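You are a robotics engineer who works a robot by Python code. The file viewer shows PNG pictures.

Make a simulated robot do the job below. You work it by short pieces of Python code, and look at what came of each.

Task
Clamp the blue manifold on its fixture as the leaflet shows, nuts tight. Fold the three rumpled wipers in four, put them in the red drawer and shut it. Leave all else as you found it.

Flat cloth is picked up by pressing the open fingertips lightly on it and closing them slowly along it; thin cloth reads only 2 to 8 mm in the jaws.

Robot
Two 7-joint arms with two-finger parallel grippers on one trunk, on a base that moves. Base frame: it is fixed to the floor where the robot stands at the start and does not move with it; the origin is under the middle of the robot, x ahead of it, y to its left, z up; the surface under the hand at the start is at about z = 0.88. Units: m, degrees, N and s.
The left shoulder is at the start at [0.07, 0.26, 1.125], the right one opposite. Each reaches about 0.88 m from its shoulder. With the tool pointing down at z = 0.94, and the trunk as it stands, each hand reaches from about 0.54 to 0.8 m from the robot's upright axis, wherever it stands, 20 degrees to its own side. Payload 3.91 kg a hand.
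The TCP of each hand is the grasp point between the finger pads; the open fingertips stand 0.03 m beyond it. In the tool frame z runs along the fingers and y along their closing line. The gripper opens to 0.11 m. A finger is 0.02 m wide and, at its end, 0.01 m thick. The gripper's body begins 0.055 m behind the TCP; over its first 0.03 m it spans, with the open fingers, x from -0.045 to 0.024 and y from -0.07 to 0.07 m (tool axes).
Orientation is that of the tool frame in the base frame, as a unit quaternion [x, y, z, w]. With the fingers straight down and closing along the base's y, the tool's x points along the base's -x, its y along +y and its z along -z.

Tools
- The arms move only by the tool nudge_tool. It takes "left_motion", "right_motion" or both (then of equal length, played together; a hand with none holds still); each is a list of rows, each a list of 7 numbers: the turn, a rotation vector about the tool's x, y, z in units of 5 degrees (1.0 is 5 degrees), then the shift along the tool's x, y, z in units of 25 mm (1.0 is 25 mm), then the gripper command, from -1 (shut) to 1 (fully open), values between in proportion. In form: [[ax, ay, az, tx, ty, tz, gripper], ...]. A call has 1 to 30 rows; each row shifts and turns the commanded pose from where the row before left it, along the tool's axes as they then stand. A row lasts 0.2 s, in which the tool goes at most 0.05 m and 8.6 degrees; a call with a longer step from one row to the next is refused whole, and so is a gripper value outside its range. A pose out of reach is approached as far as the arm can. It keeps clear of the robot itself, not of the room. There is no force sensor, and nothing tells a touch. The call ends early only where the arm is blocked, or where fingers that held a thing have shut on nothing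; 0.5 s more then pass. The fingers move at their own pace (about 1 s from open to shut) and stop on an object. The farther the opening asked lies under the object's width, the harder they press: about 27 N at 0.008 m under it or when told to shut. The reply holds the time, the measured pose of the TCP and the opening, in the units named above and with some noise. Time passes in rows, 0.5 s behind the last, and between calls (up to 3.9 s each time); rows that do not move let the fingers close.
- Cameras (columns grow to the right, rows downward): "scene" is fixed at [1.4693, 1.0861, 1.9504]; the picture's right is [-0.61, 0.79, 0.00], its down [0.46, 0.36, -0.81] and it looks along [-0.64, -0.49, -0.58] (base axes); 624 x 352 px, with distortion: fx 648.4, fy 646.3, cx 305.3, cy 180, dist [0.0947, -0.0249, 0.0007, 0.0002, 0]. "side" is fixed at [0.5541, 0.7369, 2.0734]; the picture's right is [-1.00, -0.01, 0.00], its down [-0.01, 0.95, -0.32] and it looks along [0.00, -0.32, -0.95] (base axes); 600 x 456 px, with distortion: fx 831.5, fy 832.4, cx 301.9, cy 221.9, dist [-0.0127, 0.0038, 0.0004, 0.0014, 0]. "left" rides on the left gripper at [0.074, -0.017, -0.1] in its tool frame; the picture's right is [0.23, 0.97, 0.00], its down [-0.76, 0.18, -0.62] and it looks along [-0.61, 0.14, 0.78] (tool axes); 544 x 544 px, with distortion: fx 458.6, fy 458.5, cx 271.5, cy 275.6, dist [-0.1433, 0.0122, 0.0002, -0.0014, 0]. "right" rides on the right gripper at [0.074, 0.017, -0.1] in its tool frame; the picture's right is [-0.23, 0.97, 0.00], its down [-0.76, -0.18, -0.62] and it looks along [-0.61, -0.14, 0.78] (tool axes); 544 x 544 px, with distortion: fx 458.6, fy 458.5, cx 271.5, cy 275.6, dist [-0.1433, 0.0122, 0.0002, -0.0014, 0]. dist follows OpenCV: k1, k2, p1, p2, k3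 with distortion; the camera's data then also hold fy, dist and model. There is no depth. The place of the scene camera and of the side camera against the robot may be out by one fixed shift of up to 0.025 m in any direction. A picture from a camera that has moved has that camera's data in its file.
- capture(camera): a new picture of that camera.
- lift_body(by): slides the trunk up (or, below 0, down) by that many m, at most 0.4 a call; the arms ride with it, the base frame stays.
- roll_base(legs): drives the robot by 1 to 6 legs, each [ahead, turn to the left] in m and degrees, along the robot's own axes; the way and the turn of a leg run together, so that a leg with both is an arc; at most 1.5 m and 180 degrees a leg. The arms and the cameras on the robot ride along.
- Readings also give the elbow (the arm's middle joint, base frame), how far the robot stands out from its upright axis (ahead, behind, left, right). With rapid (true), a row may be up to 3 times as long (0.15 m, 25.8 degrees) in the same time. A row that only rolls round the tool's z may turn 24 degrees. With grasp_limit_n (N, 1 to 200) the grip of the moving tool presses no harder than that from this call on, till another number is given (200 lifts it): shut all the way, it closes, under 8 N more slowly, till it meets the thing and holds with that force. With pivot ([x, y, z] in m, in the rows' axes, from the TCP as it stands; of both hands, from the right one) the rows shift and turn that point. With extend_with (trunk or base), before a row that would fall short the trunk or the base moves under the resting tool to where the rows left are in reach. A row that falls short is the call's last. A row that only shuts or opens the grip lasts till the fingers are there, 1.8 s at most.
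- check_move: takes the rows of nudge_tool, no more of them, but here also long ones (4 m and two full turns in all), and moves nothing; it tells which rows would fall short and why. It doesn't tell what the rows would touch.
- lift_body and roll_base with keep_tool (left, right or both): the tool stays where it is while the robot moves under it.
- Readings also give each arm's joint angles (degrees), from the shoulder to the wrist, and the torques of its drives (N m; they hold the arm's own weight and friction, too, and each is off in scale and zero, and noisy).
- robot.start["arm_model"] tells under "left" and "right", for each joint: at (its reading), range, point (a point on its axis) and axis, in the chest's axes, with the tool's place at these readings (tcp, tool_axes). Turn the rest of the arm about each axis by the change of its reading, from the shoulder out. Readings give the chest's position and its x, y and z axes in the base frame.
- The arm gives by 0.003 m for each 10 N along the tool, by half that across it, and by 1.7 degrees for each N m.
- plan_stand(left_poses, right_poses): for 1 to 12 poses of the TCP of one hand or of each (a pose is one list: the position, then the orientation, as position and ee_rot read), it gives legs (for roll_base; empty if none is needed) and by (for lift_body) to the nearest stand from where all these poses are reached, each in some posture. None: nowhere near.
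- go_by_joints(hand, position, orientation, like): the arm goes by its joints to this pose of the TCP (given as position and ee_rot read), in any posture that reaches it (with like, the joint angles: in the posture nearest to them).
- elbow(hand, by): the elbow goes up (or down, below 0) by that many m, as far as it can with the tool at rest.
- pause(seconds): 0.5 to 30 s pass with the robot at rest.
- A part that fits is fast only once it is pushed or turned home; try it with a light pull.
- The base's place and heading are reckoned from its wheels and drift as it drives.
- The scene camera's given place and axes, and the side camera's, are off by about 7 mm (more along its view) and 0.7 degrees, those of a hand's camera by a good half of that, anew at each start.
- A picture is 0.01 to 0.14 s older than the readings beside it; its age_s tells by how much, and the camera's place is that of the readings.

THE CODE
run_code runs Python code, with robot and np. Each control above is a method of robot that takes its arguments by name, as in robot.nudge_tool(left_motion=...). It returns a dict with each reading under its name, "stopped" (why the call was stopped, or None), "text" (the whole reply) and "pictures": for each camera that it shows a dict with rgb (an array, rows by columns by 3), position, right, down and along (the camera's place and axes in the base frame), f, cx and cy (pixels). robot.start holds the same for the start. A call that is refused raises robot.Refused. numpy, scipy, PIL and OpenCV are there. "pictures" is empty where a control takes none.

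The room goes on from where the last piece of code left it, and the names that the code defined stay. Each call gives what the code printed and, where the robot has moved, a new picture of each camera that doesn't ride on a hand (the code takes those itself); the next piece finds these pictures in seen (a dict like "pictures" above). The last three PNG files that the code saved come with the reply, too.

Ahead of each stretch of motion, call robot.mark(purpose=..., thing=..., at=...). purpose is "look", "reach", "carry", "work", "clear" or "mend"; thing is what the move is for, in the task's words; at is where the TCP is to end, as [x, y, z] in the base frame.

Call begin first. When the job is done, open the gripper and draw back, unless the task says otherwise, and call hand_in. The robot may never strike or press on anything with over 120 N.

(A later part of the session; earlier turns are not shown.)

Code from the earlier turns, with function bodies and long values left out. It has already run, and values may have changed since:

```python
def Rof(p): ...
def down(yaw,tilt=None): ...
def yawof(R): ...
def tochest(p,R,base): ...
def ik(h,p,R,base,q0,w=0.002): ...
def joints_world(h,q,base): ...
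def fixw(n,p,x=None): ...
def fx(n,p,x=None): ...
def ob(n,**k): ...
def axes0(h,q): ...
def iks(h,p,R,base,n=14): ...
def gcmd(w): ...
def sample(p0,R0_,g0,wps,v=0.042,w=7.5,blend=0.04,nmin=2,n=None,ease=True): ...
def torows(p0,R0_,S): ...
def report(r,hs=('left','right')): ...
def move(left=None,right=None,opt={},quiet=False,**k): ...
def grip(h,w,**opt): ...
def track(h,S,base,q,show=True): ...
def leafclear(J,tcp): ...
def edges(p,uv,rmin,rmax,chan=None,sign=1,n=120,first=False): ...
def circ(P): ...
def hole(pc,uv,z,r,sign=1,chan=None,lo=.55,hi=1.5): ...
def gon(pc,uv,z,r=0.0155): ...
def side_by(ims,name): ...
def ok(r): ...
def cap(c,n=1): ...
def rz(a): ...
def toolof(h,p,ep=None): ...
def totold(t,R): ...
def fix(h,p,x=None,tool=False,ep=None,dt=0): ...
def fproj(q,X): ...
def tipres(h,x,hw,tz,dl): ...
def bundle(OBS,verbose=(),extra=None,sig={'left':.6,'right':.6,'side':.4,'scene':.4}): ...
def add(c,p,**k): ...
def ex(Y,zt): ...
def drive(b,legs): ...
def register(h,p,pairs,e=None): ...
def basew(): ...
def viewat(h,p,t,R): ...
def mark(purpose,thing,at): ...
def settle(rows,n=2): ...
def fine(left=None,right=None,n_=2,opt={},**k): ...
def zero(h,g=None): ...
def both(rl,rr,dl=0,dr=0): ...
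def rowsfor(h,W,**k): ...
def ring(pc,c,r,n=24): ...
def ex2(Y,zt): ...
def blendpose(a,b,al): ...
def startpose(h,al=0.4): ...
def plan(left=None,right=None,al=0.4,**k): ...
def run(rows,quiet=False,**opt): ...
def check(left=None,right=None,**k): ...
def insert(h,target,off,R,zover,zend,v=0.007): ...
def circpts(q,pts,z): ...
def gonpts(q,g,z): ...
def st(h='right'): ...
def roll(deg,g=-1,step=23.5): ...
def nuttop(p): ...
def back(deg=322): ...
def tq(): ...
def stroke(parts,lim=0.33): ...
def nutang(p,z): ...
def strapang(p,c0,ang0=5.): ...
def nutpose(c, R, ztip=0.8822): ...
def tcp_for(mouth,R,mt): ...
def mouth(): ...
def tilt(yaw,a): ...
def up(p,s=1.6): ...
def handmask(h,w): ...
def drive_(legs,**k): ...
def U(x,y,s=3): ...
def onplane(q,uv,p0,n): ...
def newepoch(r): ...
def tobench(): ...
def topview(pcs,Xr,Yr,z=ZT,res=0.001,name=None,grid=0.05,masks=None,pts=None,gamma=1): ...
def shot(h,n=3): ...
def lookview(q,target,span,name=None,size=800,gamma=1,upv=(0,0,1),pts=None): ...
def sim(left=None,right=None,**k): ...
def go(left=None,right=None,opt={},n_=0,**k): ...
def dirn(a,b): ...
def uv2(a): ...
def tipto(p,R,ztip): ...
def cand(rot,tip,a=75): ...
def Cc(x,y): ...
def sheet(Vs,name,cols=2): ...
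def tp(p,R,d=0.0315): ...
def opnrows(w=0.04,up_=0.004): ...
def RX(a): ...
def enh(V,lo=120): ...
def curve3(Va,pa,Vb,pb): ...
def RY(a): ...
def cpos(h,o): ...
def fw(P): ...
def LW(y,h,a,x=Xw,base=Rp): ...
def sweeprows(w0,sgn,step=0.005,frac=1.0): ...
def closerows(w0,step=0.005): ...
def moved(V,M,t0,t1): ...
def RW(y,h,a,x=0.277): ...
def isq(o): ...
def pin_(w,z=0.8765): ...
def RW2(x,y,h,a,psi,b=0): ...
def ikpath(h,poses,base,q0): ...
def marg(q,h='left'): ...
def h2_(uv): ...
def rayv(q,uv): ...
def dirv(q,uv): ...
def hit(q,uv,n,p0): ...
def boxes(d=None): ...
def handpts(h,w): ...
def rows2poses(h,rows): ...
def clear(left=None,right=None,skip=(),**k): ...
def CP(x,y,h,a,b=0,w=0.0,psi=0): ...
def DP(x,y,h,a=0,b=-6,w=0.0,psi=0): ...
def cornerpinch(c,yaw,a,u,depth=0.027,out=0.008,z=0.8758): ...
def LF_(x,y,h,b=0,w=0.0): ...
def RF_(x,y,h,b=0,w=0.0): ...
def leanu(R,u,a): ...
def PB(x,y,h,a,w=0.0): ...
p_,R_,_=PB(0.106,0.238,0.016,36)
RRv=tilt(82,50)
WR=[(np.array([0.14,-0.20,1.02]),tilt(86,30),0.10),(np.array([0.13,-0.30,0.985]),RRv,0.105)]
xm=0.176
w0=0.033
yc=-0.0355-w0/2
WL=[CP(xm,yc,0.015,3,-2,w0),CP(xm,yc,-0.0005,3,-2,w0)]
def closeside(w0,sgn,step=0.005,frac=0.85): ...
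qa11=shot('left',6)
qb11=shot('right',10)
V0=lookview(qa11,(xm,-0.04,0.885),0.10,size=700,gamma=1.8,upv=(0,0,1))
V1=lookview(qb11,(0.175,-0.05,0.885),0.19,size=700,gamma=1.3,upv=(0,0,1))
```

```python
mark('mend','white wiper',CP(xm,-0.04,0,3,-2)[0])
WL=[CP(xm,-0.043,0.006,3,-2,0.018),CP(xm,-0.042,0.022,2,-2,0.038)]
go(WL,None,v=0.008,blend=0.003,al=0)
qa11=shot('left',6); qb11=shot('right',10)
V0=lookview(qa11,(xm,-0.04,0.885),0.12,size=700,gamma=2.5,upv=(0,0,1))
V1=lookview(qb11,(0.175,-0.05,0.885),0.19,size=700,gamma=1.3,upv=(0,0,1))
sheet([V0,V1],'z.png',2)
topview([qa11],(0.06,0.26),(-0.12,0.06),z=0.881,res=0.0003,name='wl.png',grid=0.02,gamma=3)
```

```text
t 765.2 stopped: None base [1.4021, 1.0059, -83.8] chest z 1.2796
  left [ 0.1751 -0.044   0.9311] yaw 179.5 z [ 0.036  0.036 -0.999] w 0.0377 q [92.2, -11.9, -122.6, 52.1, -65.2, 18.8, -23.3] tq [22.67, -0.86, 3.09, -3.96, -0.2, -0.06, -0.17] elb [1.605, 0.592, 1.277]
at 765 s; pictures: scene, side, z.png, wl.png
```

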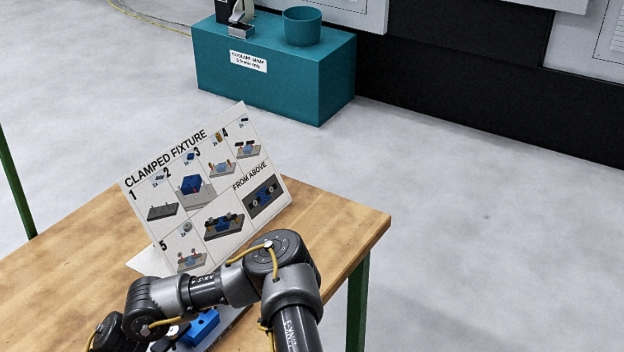

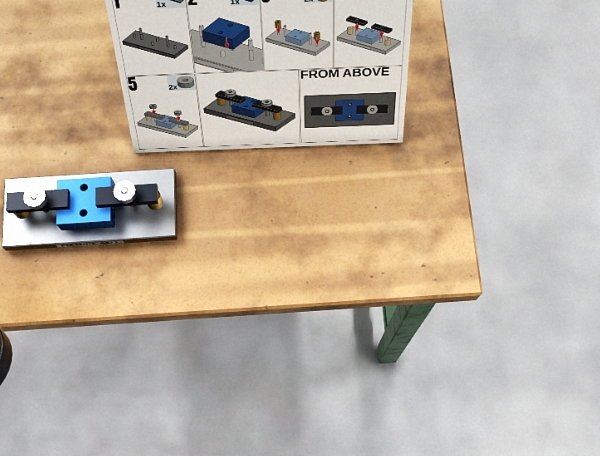

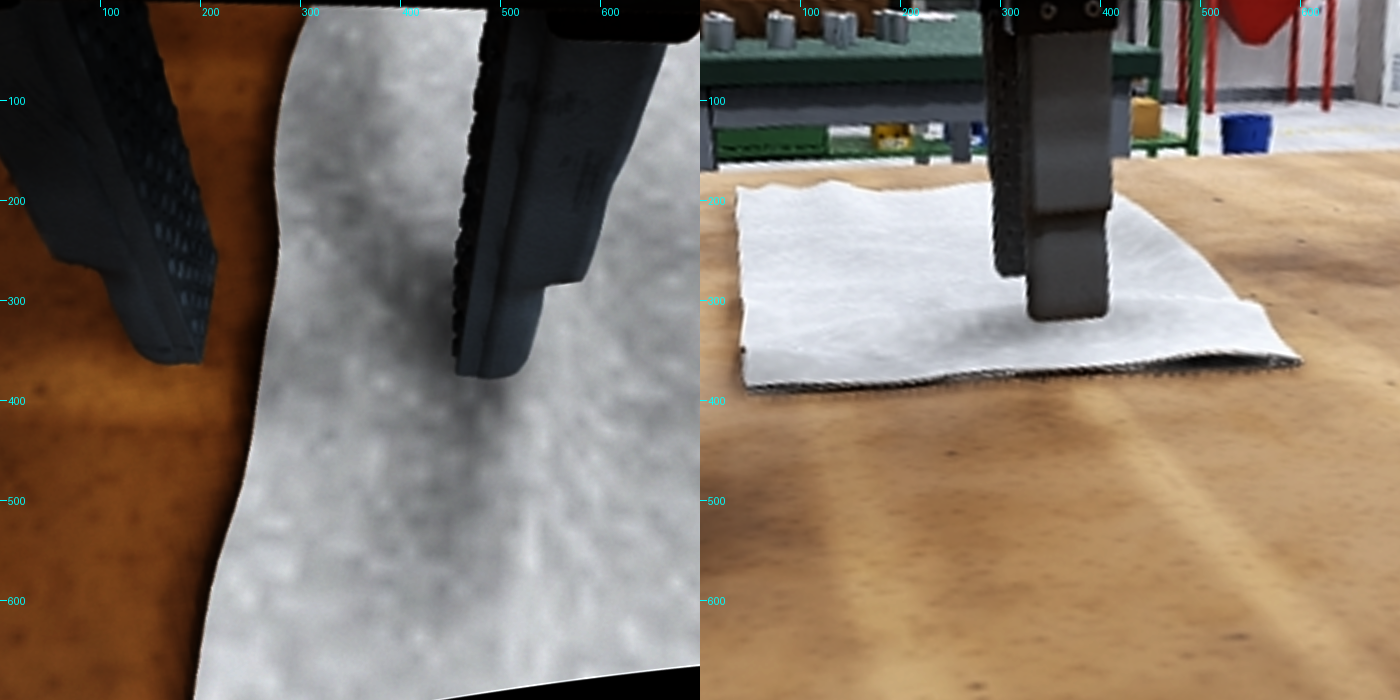

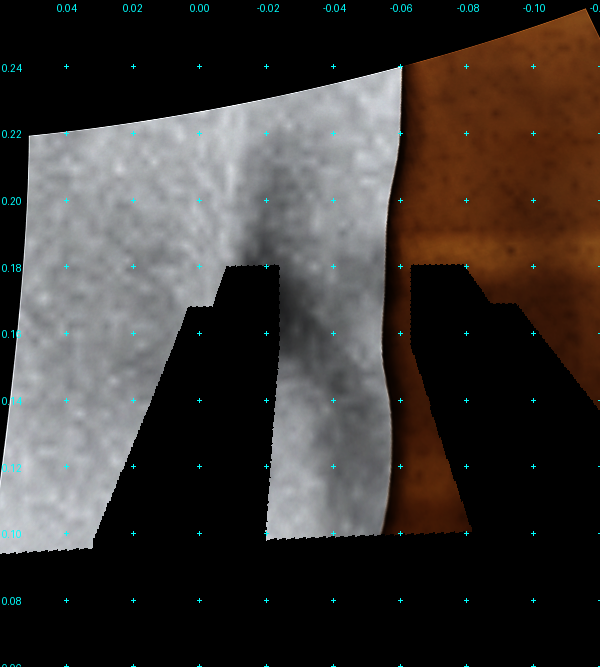

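```python
yf=-0.0228
def IP(w,a,z=0.8775,x=xm,y=None):
    y=yf if y is None else y
    R=RY(-2)@RX(a)@down(179.5)
    pin=np.array([x,y+0.004,z])
    c=pin+R[:,1]*(w/2+0.004)
    return (tp(c,R),R,w)
go([IP(0.039,3,0.89),IP(0.039,3)],None,v=0.012,blend=0.004)
st('left')
go([IP(0.0305,3)],None,n=3,al=0)
go([IP(0.0275,-16)],None,n=5,al=0)
st('left')
qa11=shot('left',6); qb11=shot('right',10)
V0=lookview(qa11,(xm,-0.04,0.885),0.10,size=700,gamma=2,upv=(0,0,1))
V1=lookview(qb11,(0.175,-0.05,0.885),0.19,size=700,gamma=1.3,upv=(0,0,1))
sheet([V0,V1],'z.png',2)
```

```text
t 766.2 stopped: None base [1.4021, 1.0059, -83.7] chest z 1.2798
  left [ 0.1743 -0.0444  0.9112] yaw 179.5 z [ 0.039  0.045 -0.998] w 0.0377 q [89.7, -13.3, -124.3, 49.0, -64.3, 18.6, -24.1] tq [18.34, -1.45, 2.1, -2.76, 0.07, -0.04, -0.15] elb [1.597, 0.594, 1.261]
  meas z 0.9112 cmd z 0.9077  xy err [-0.0005 -0.0004]  yaw lag 0.0
t 767.2 stopped: None base [1.4021, 1.0059, -83.8] chest z 1.2796
  left [ 0.174  -0.0425  0.9112] yaw 179.5 z [ 0.033  0.046 -0.998] w 0.0307 q [89.8, -12.9, -124.2, 49.4, -64.4, 18.7, -24.2] tq [18.61, 1.8, 0.63, -3.23, -0.97, -0.44, -0.18] elb [1.599, 0.594, 1.261]
t 768.5 stopped: None base [1.4021, 1.0059, -83.8] chest z 1.2796
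  left [ 0.1742 -0.0286  0.917 ] yaw 179.7 z [ 0.035 -0.273 -0.961] w 0.0278 q [88.5, 4.4, -113.6, 66.3, -52.1, 13.0, -24.7] tq [18.23, -0.77, 3.19, -1.79, -0.02, -0.18, -0.16] elb [1.71, 0.59, 1.257]
  meas z 0.9170 cmd z 0.9126  xy err [-0.0004 -0.0014]  yaw lag 0.1
at 769 s; pictures: scene, side, z.png
```

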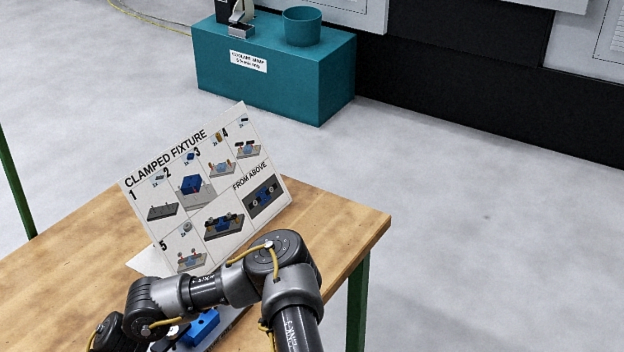

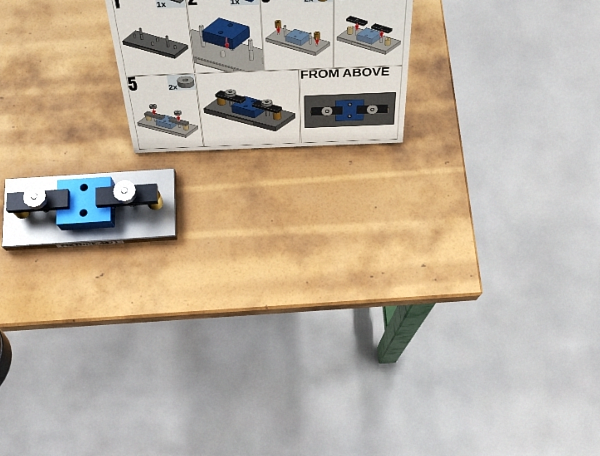

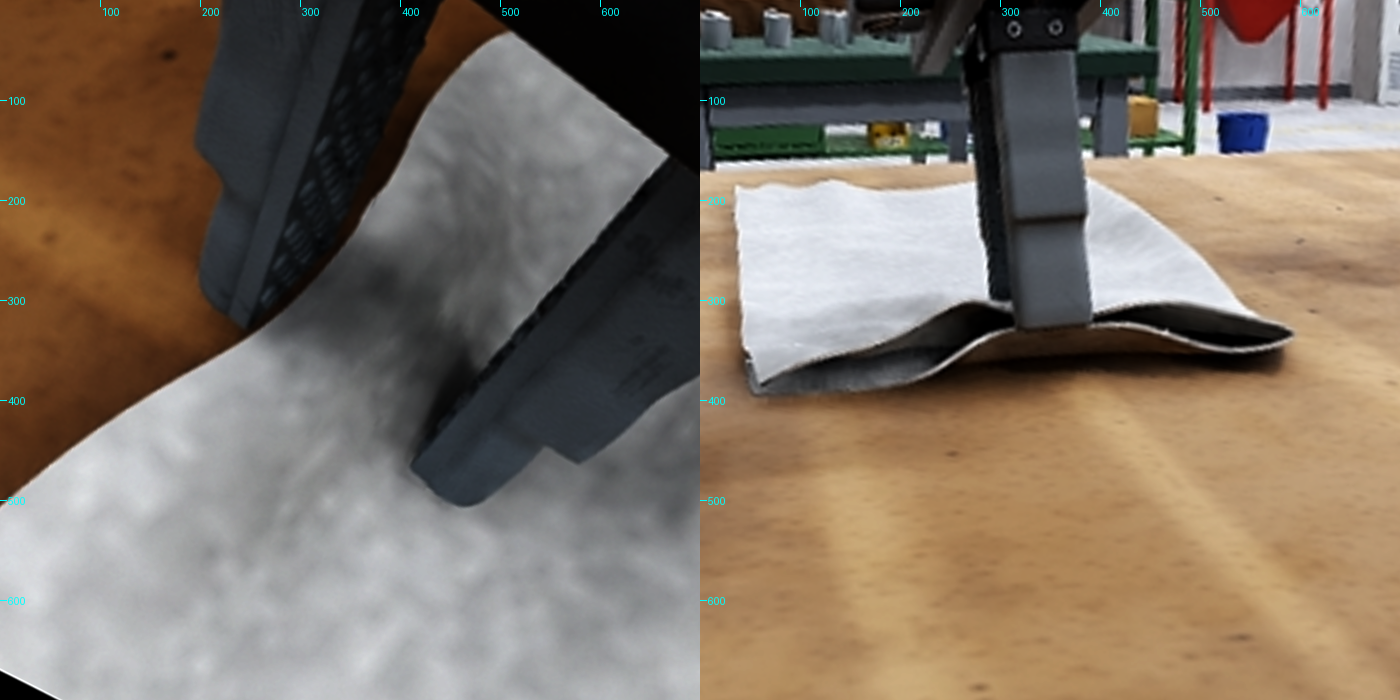

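```python
go([IP(0.021,-6),IP(0.015,1)],None,n=5,al=0,blend=0.001)
go([IP(0.004,2)[:2]+(0.0,)],None,n=4,al=0)
st('left')
qa11=shot('left',6); qb11=shot('right',10)
V0=lookview(qa11,(xm,-0.03,0.885),0.10,size=700,gamma=2,upv=(0,0,1))
V1=lookview(qb11,(0.175,-0.04,0.885),0.19,size=700,gamma=1.3,upv=(0,0,1))
sheet([V0,V1],'z.png',2)
```

```text
t 770.2 stopped: None base [1.4021, 1.0059, -83.8] chest z 1.2796
  left [ 0.1744 -0.0322  0.9118] yaw 179.4 z [ 0.038  0.015 -0.999] w 0.0142 q [90.1, -9.3, -121.7, 53.5, -63.5, 16.1, -24.2] tq [19.46, -1.17, 2.13, -2.43, -0.33, -0.19, -0.18] elb [1.622, 0.59, 1.264]
t 771.3 stopped: None base [1.4021, 1.0059, -83.8] chest z 1.2796
  left [ 0.1744 -0.0277  0.9117] yaw 179.3 z [ 0.04   0.031 -0.999] w 0.0128 q [90.2, -9.2, -122.1, 53.9, -64.0, 15.8, -24.2] tq [19.27, 0.38, 2.13, -2.55, -0.58, -0.25, -0.07] elb [1.622, 0.59, 1.264]
  meas z 0.9117 cmd z 0.9088  xy err [-0.0004 -0.0018]  yaw lag -0.2
at 771 s; pictures: scene, side, z.png
```

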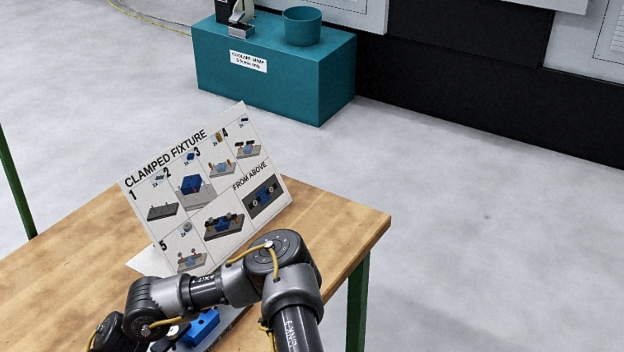

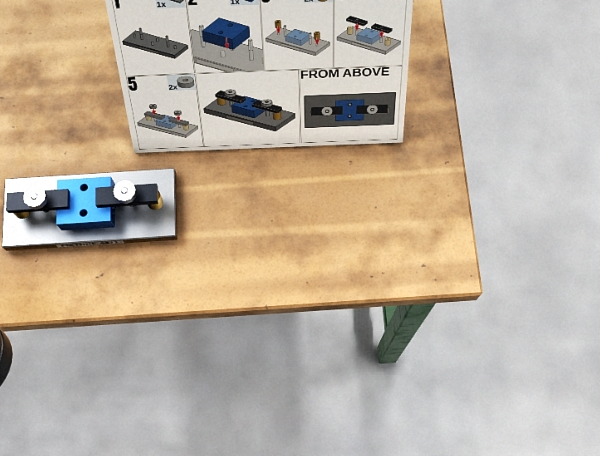

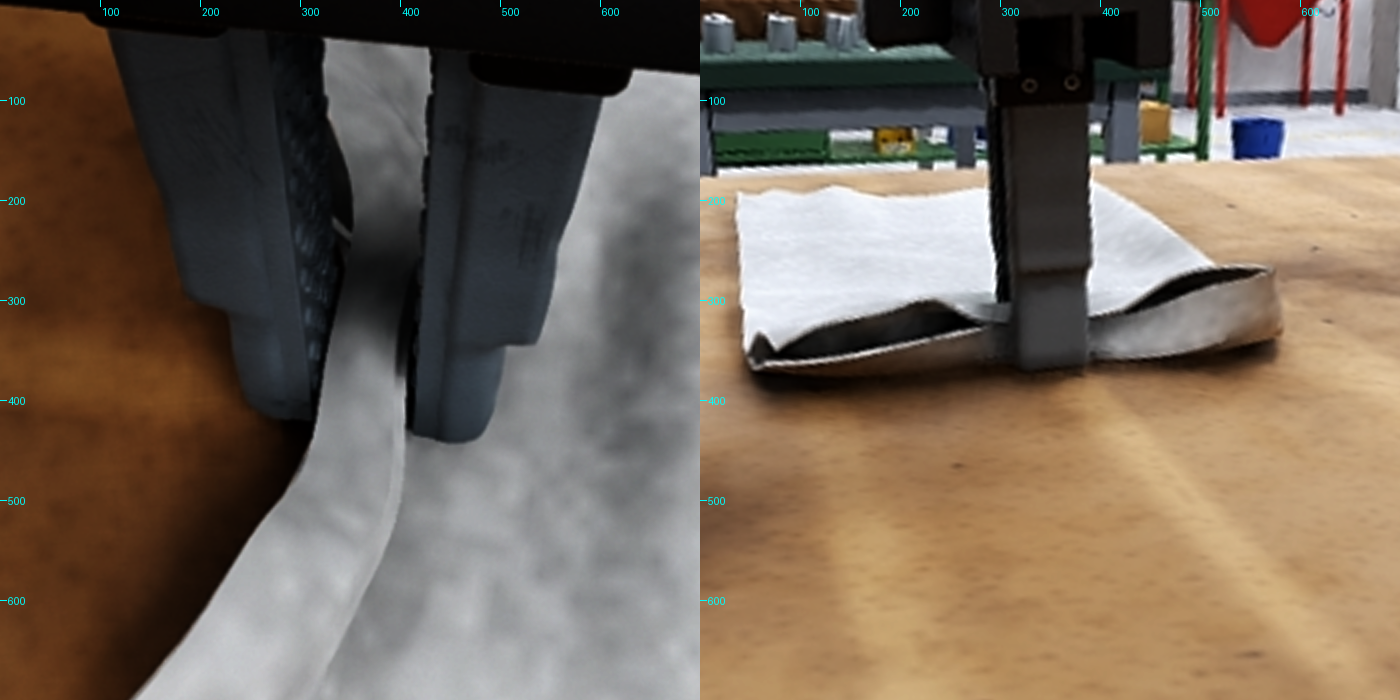

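```python
W=IP(0.010,-14,0.8815)
go([W[:2]+(0.0,)],None,n=5,al=0)
st('left')
qa11=shot('left',6); qb11=shot('right',10)
V0=lookview(qa11,(xm,-0.03,0.885),0.10,size=700,gamma=2,upv=(0,0,1))
V1=lookview(qb11,(0.175,-0.04,0.885),0.19,size=700,gamma=1.3,upv=(0,0,1))
sheet([V0,V1],'z.png',2)
```

```text
t 772.7 stopped: None base [1.4021, 1.0059, -83.7] chest z 1.2796
  left [ 0.1744 -0.0197  0.9151] yaw 179.6 z [ 0.036 -0.242 -0.97 ] w 0.0128 q [88.7, 4.4, -113.8, 66.4, -53.7, 12.3, -25.1] tq [21.84, -1.67, 5.05, -1.87, 0.46, 0.09, -0.16] elb [1.71, 0.59, 1.258]
  meas z 0.9151 cmd z 0.9142  xy err [-0.0004  0.0002]  yaw lag 0.0
at 773 s; pictures: scene, side, z.png
```

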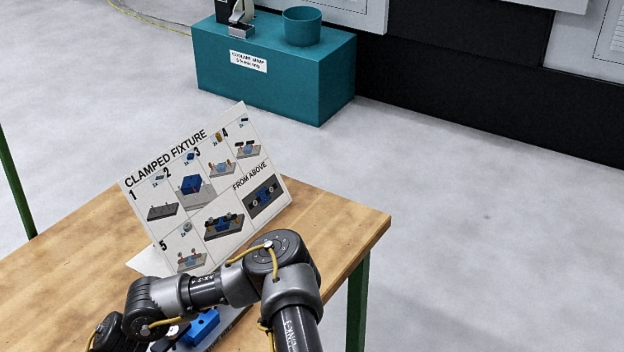

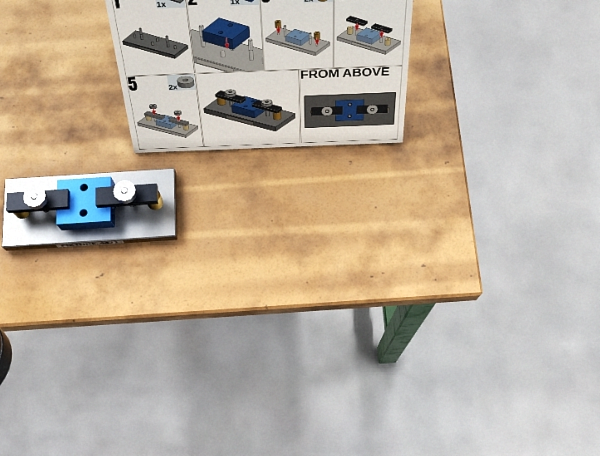

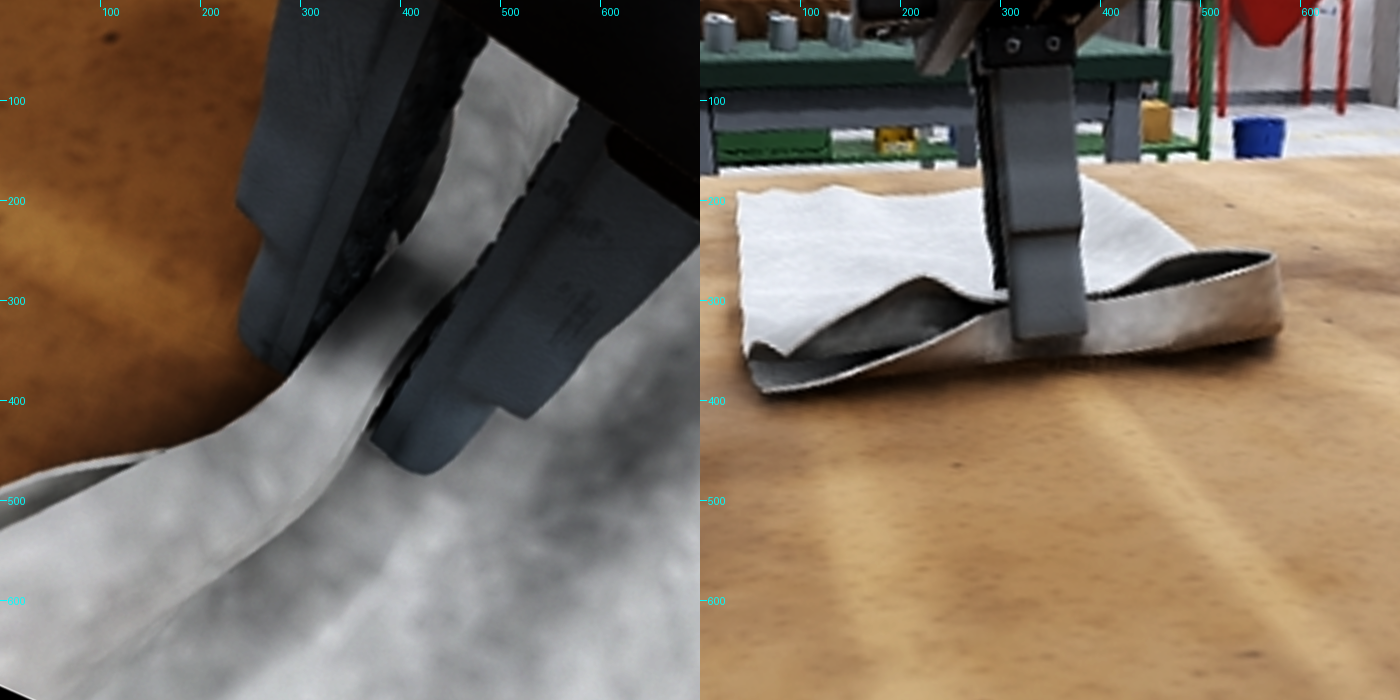

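```python
go([IP(0.018,-13,0.879)],None,n=3,al=0)
go([IP(0.018,1,0.8778)],None,n=4,al=0)
qa11=shot('left',6); qb11=shot('right',10)
V0=lookview(qa11,(xm,-0.03,0.885),0.10,size=700,gamma=2,upv=(0,0,1))
V1=lookview(qb11,(0.175,-0.04,0.885),0.19,size=700,gamma=1.3,upv=(0,0,1))
sheet([V0,V1],'z.png',2)
```

```text
t 774.0 stopped: None base [1.4021, 1.0059, -83.7] chest z 1.2796
  left [ 0.1742 -0.0235  0.9153] yaw 179.6 z [ 0.039 -0.228 -0.973] w 0.0177 q [88.8, 3.4, -114.0, 65.7, -54.3, 12.3, -24.8] tq [20.1, -2.14, 4.11, -1.79, 0.45, 0.07, -0.13] elb [1.703, 0.59, 1.259]
t 775.3 stopped: None base [1.4021, 1.0059, -83.8] chest z 1.2796
  left [ 0.1742 -0.0328  0.9116] yaw 179.6 z [ 0.037  0.018 -0.999] w 0.0177 q [89.8, -9.5, -121.2, 53.0, -64.2, 15.7, -24.4] tq [19.57, -1.51, 2.61, -2.82, 0.04, 0.02, -0.16] elb [1.62, 0.59, 1.262]
at 775 s; pictures: scene, side, z.png
```

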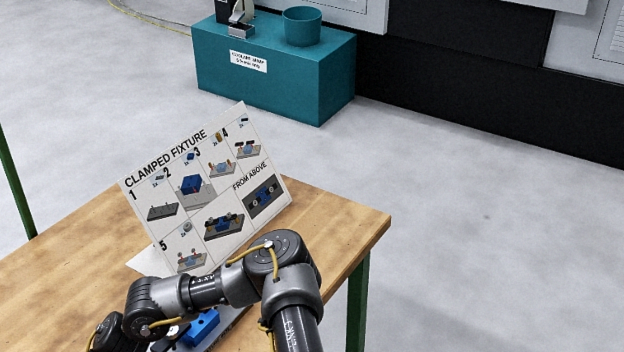

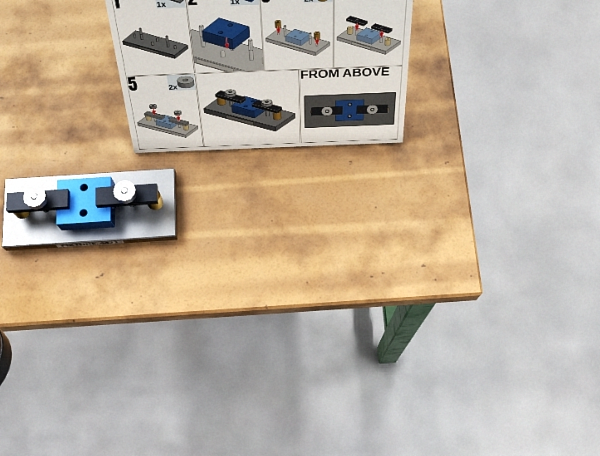

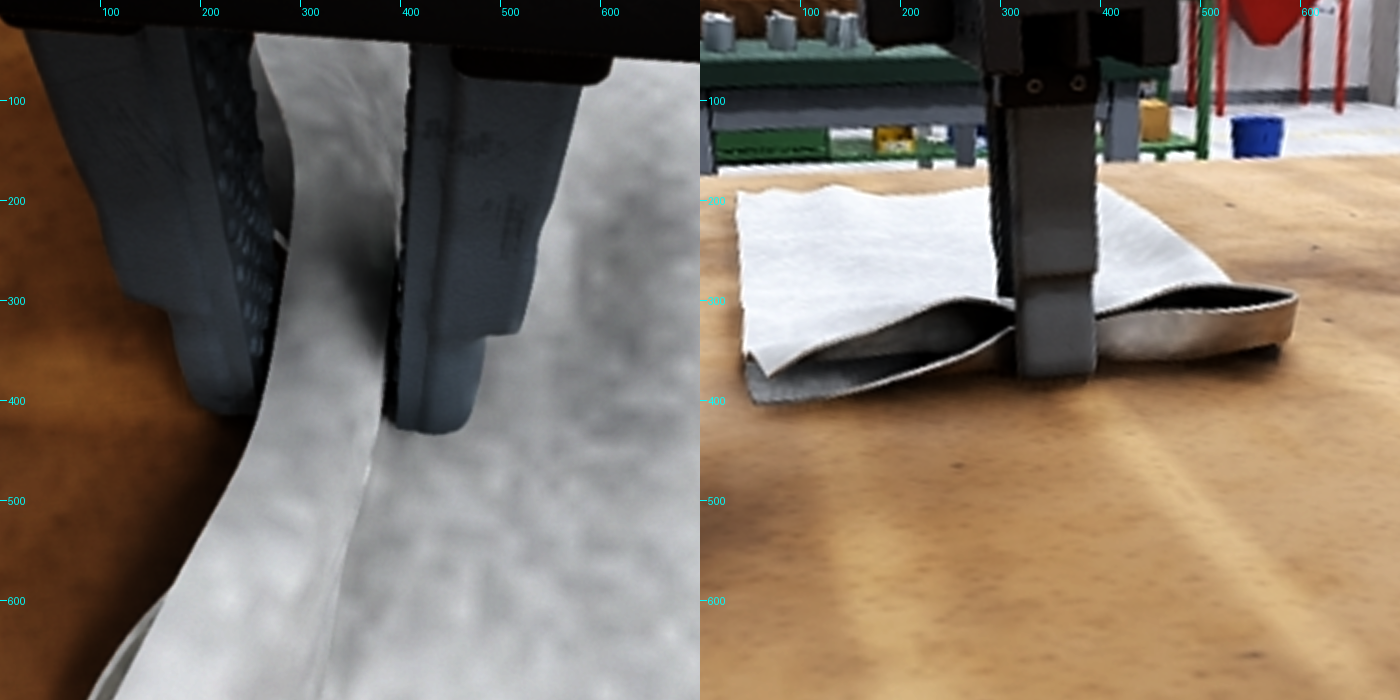

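```python
yo=yf-0.018
def OP(w,a,z,x=xm,y=None,b=-2):
    y=yo if y is None else y
    R=RY(b)@RX(a)@down(179.5)
    po=np.array([x,y,z])
    c=po-R[:,1]*(w/2)
    return (tp(c,R),R,w)
W=[OP(0.021,3,0.8785),OP(0.034,8,0.8785)]
clear(W,None,skip=('bench',),al=0)
go(W,None,n=6,al=0,blend=0.001)
st('left')
qa11=shot('left',6); qb11=shot('right',10)
V0=lookview(qa11,(xm,-0.03,0.885),0.10,size=700,gamma=2,upv=(0,0,1))
V1=lookview(qb11,(0.175,-0.04,0.885),0.19,size=700,gamma=1.3,upv=(0,0,1))
sheet([V0,V1],'z.png',2)
```

```text
left 3 rows; wrist 0.611..0.617 {} end [ 0.175 -0.028  0.912]
   every row is in reach
t 777.0 stopped: None base [1.4021, 1.0059, -83.8] chest z 1.2796
  left [ 0.1744 -0.0298  0.9133] yaw 179.3 z [ 0.035  0.132 -0.991] w 0.0331 q [89.7, -15.2, -126.1, 46.2, -68.6, 18.9, -26.1] tq [20.22, -0.15, 1.27, -3.67, -1.11, -0.17, -0.21] elb [1.584, 0.597, 1.259]
  meas z 0.9133 cmd z 0.9120  xy err [-0.0005 -0.0015]  yaw lag -0.2
at 777 s; pictures: scene, side, z.png
```

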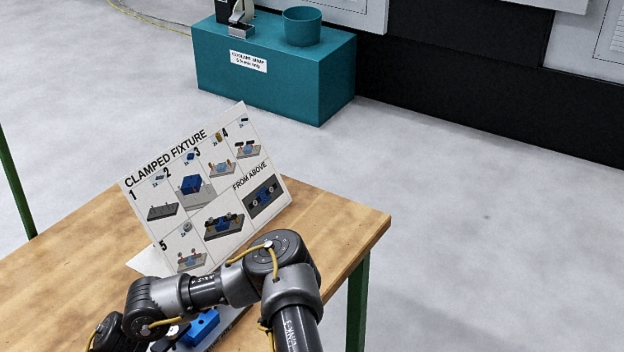

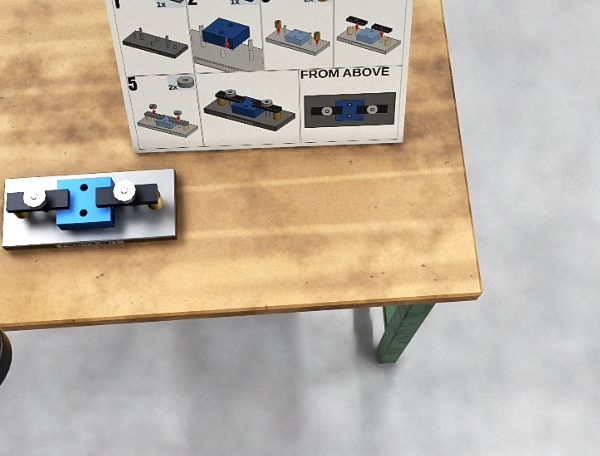

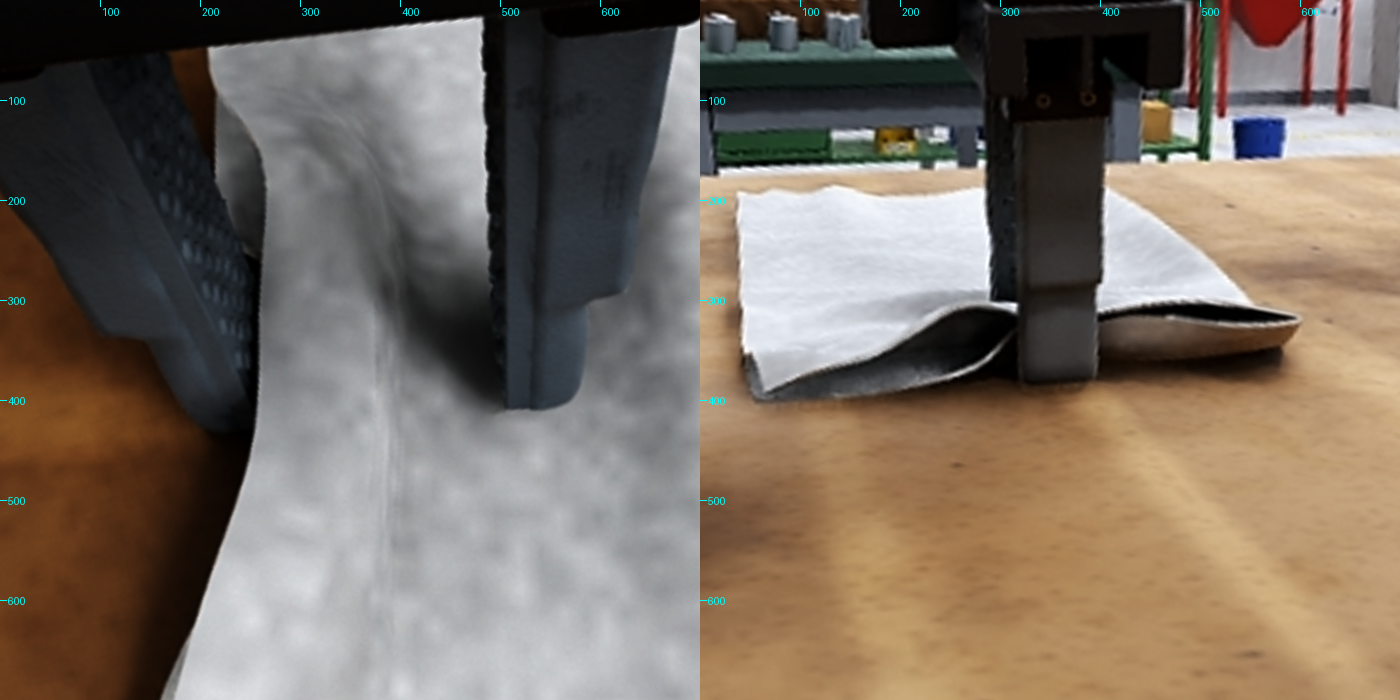

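```python
for a,b in [(25,-10),(22,-6),(18,-4)]:
    W=[OP(0.030,a,0.8785+0.006*np.sin(np.radians(a))+0.01*np.sin(np.radians(-b)),b=b)]
    clear(W,None,skip=('bench',),al=0); sim(W,None)
```

```text
left 5 rows; wrist 0.618..0.629 {} end [ 0.17  -0.041  0.917]
   left hand would fall short: row 4 (row 4: joint 2, 5 at its end (1 is at the shoulder); short by 0.002 m and 4.0 degrees; another posture of the arm reaches the last pose; with extend_with the robot looks for a place from which the rows are in reach)
left 5 rows; end q [  85.  -23. -121.   38.  -84.   -1.  -25.] max err 1.68 elbow [-0.02  0.04  1.23]
left 4 rows; wrist 0.620..0.633 {} end [ 0.172 -0.039  0.916]
   left hand would fall short: row 3 (row 3: joint 2 at its end (1 is at the shoulder); short by 0.003 m and 4.0 degrees; another posture of the arm reaches the last pose; with extend_with the robot looks for a place from which the rows are in reach)
left 4 rows; end q [  84.  -23. -120.   33.  -84.    3.  -32.] max err 1.50 elbow [-0.03  0.04  1.23]
left 3 rows; wrist 0.620..0.630 {} end [ 0.174 -0.036  0.916]
   every row is in reach
left 3 rows; end q [  85.  -23. -124.   32.  -81.   11.  -33.] max err 0.78 elbow [-0.02  0.04  1.23]
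at 777 s; pictures: scene, side
```

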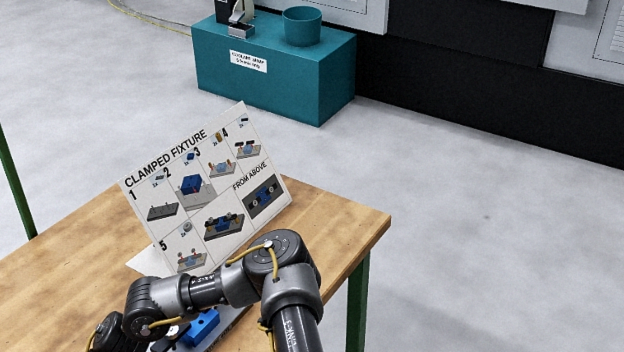

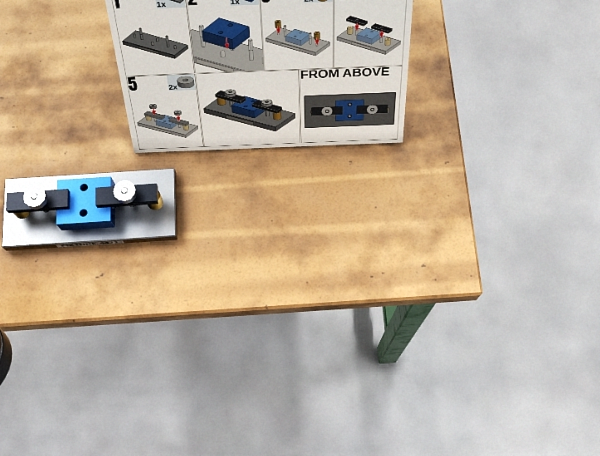

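```python
zz=0.8815
W=[OP(0.028,16,zz,b=-4),OP(0.014,16,zz,b=-4)]
go(W,None,n=8,al=0,blend=0.001)
W=[OP(0.004,16,zz,b=-4)[:2]+(0.0,)]
go(W,None,n=4,al=0)
st('left')
qa11=shot('left',6); qb11=shot('right',10)
V0=lookview(qa11,(xm,-0.04,0.885),0.10,size=700,gamma=2,upv=(0,0,1))
V1=lookview(qb11,(0.175,-0.04,0.885),0.19,size=700,gamma=1.3,upv=(0,0,1))
sheet([V0,V1],'z.png',2)
```

```text
NOT MOVED: left hand would fall short: row 7 (row 7: joint 2 at its end (1 is at the shoulder); short by 0.004 m and 0.0 degrees; another posture of the arm reaches the last pose; with extend_with the robot looks for a place from which the rows are in reach)
NOT MOVED: left hand would fall short: row 3 (row 3: joint 2 at its end (1 is at the shoulder); short by 0.003 m and 1.0 degrees; another posture of the arm reaches the last pose; with extend_with the robot looks for a place from which the rows are in reach)
  meas z 0.9133 cmd z 0.9120  xy err [-0.0005 -0.0015]  yaw lag -0.2
at 777 s; pictures: scene, side, z.png
```

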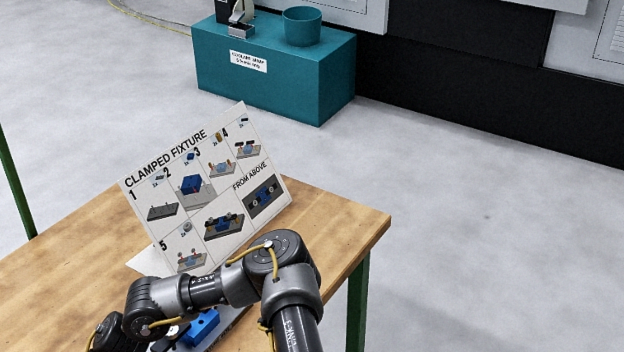

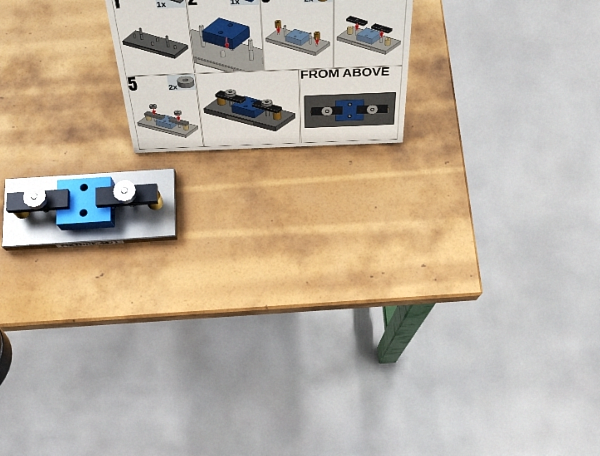

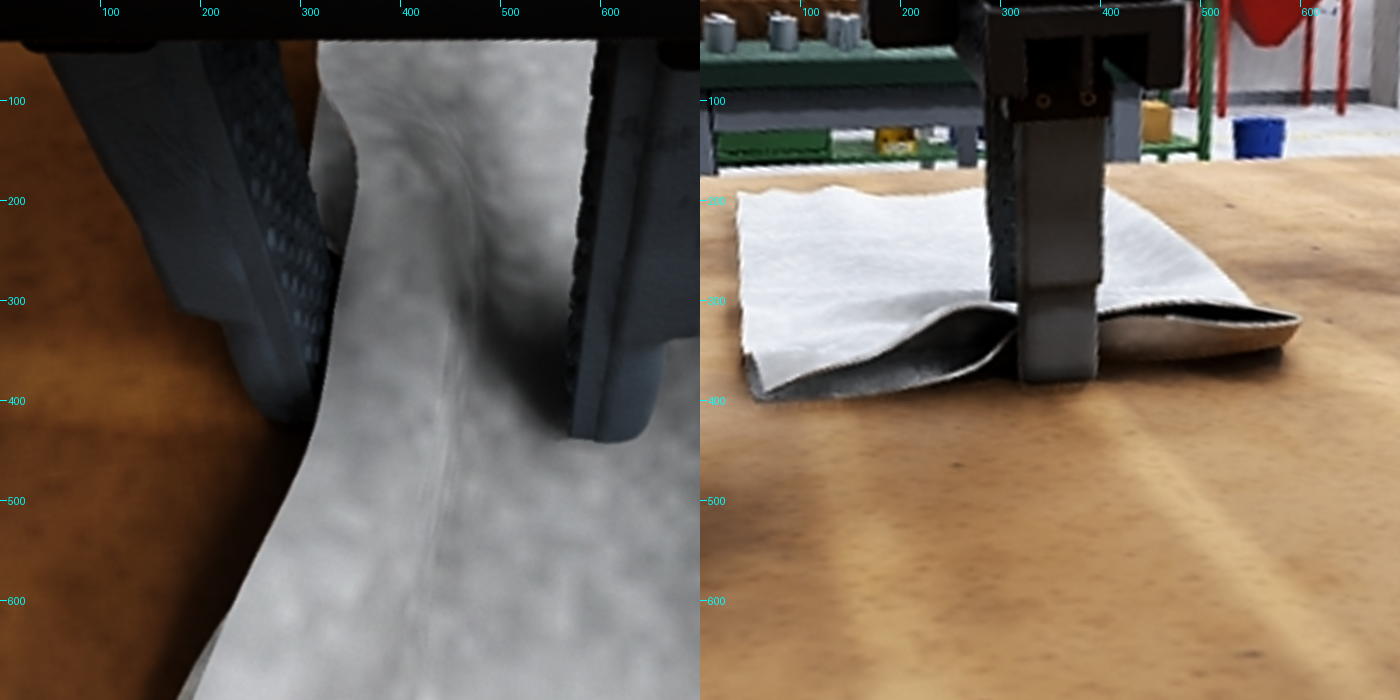

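```python
zz=0.8808
W=[OP(0.028,12,zz,b=-3),OP(0.014,12,zz,b=-3,y=yo+0.002)]
go(W,None,n=8,al=0,blend=0.001)
W=[OP(0.004,12,zz,b=-3,y=yo+0.004)[:2]+(0.0,)]
go(W,None,n=4,al=0)
st('left')
qa11=shot('left',6); qb11=shot('right',10)
V0=lookview(qa11,(xm,-0.04,0.885),0.10,size=700,gamma=2,upv=(0,0,1))
V1=lookview(qb11,(0.175,-0.04,0.885),0.19,size=700,gamma=1.3,upv=(0,0,1))
sheet([V0,V1],'z.png',2)
```

```text
t 778.9 stopped: None base [1.4021, 1.0059, -83.8] chest z 1.2796
  left [ 0.1736 -0.038   0.9131] yaw 179.2 z [ 0.056  0.211 -0.976] w 0.0142 q [88.6, -20.9, -130.9, 39.5, -71.3, 21.2, -27.1] tq [21.25, -1.69, 2.19, -4.2, -0.36, -0.19, -0.08] elb [1.549, 0.607, 1.251]
t 780.0 stopped: None base [1.4021, 1.0059, -83.7] chest z 1.2797
  left [ 0.1738 -0.0411  0.9129] yaw 179.2 z [ 0.055  0.21  -0.976] w 0.0116 q [88.2, -21.9, -131.8, 37.9, -71.3, 22.2, -27.5] tq [20.65, -2.25, 2.16, -3.85, -0.03, 0.07, -0.12] elb [1.544, 0.609, 1.248]
  meas z 0.9129 cmd z 0.9120  xy err [-0.0006  0.0003]  yaw lag -0.2
at 780 s; pictures: scene, side, z.png
```

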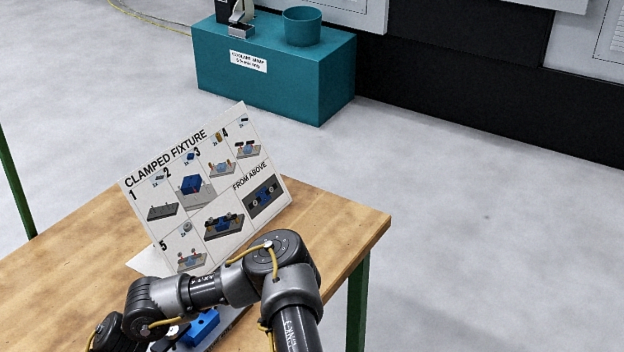

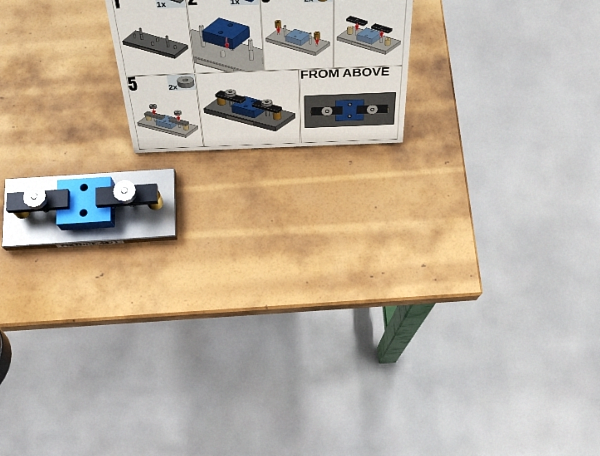

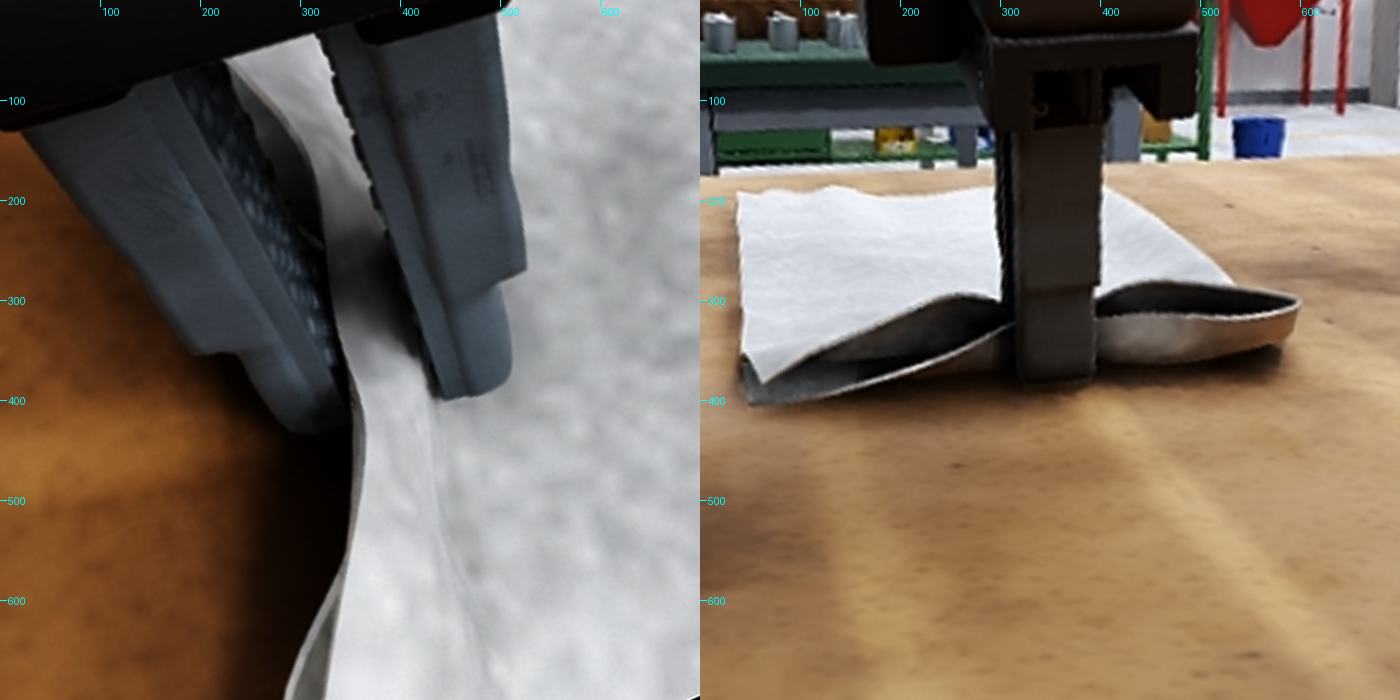

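```python
mark('work','white wiper',CP(0.174,0.235,0.018,-40,0)[0])
W=[CP(xm,-0.028,0.018,9,-2),CP(xm,0.03,0.085,3,-2)]
go(W,None,v=0.013,al=0,blend=0.01)
qa11=shot('left',6); qb11=shot('right',10)
V0=lookview(qa11,(xm,0.03,0.96),0.10,size=700,gamma=2,upv=(1,0,0))
V1=lookview(qb11,(0.175,0.03,0.93),0.2,size=700,gamma=1.0,upv=(0,0,1))
sheet([V0,V1],'z.png',2)
```

```text
t 782.5 stopped: None base [1.4021, 1.0059, -83.8] chest z 1.279
  left [0.1744 0.0281 0.9938] yaw 179.4 z [ 0.037  0.055 -0.998] w 0.0113 q [100.1, 0.4, -117.8, 68.4, -69.7, 16.3, -22.6] tq [22.91, -0.48, 4.01, -3.57, -0.3, -0.06, -0.15] elb [1.684, 0.591, 1.331]
at 783 s; pictures: scene, side, z.png
```

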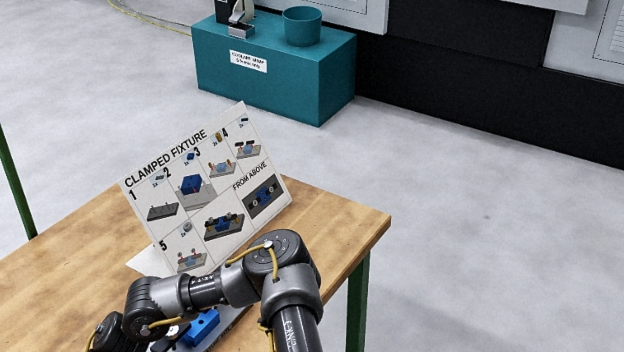

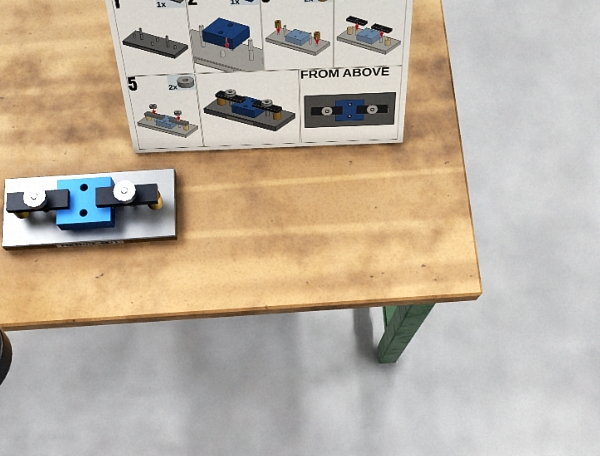

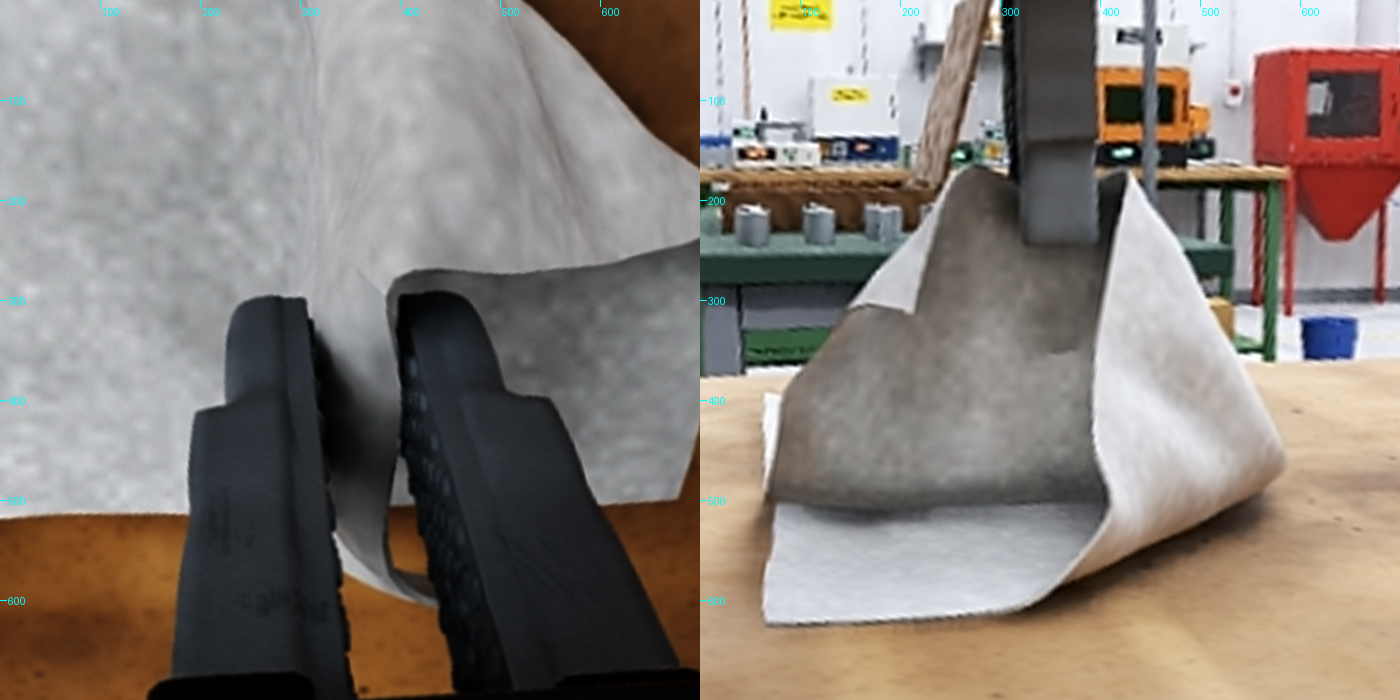

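```python
mark('mend','white wiper',CP(xm,-0.04,0.01,9,-2)[0])
W=[CP(0.158,-0.008,0.068,8,-4),CP(0.148,-0.03,0.046,10,-6)]
clear(W,None,v=0.016,blend=0.01)
go(W,None,v=0.016,blend=0.01)
qa11=shot('left',6); qb11=shot('right',10)
V0=lookview(qa11,(0.13,-0.03,0.89),0.18,size=700,gamma=2,upv=(1,0,0))
V1=lookview(qb11,(0.165,-0.03,0.90),0.2,size=700,gamma=1.0,upv=(0,0,1))
sheet([V0,V1],'z.png',2)
```

```text
left 7 rows; wrist 0.569..0.576 {'bench': (0.043, 'finger', 6)} end [ 0.145 -0.035  0.954]
   every row is in reach
t 785.2 stopped: None base [1.4021, 1.0059, -83.7] chest z 1.279
  left [ 0.1446 -0.0358  0.954 ] yaw 179.3 z [ 0.107  0.174 -0.979] w 0.0116 q [96.0, -11.5, -119.8, 65.2, -72.4, 9.8, -13.7] tq [21.23, 0.12, 4.02, -3.08, -0.32, -0.31, -0.09] elb [1.607, 0.593, 1.302]
at 785 s; pictures: scene, side, z.png
```

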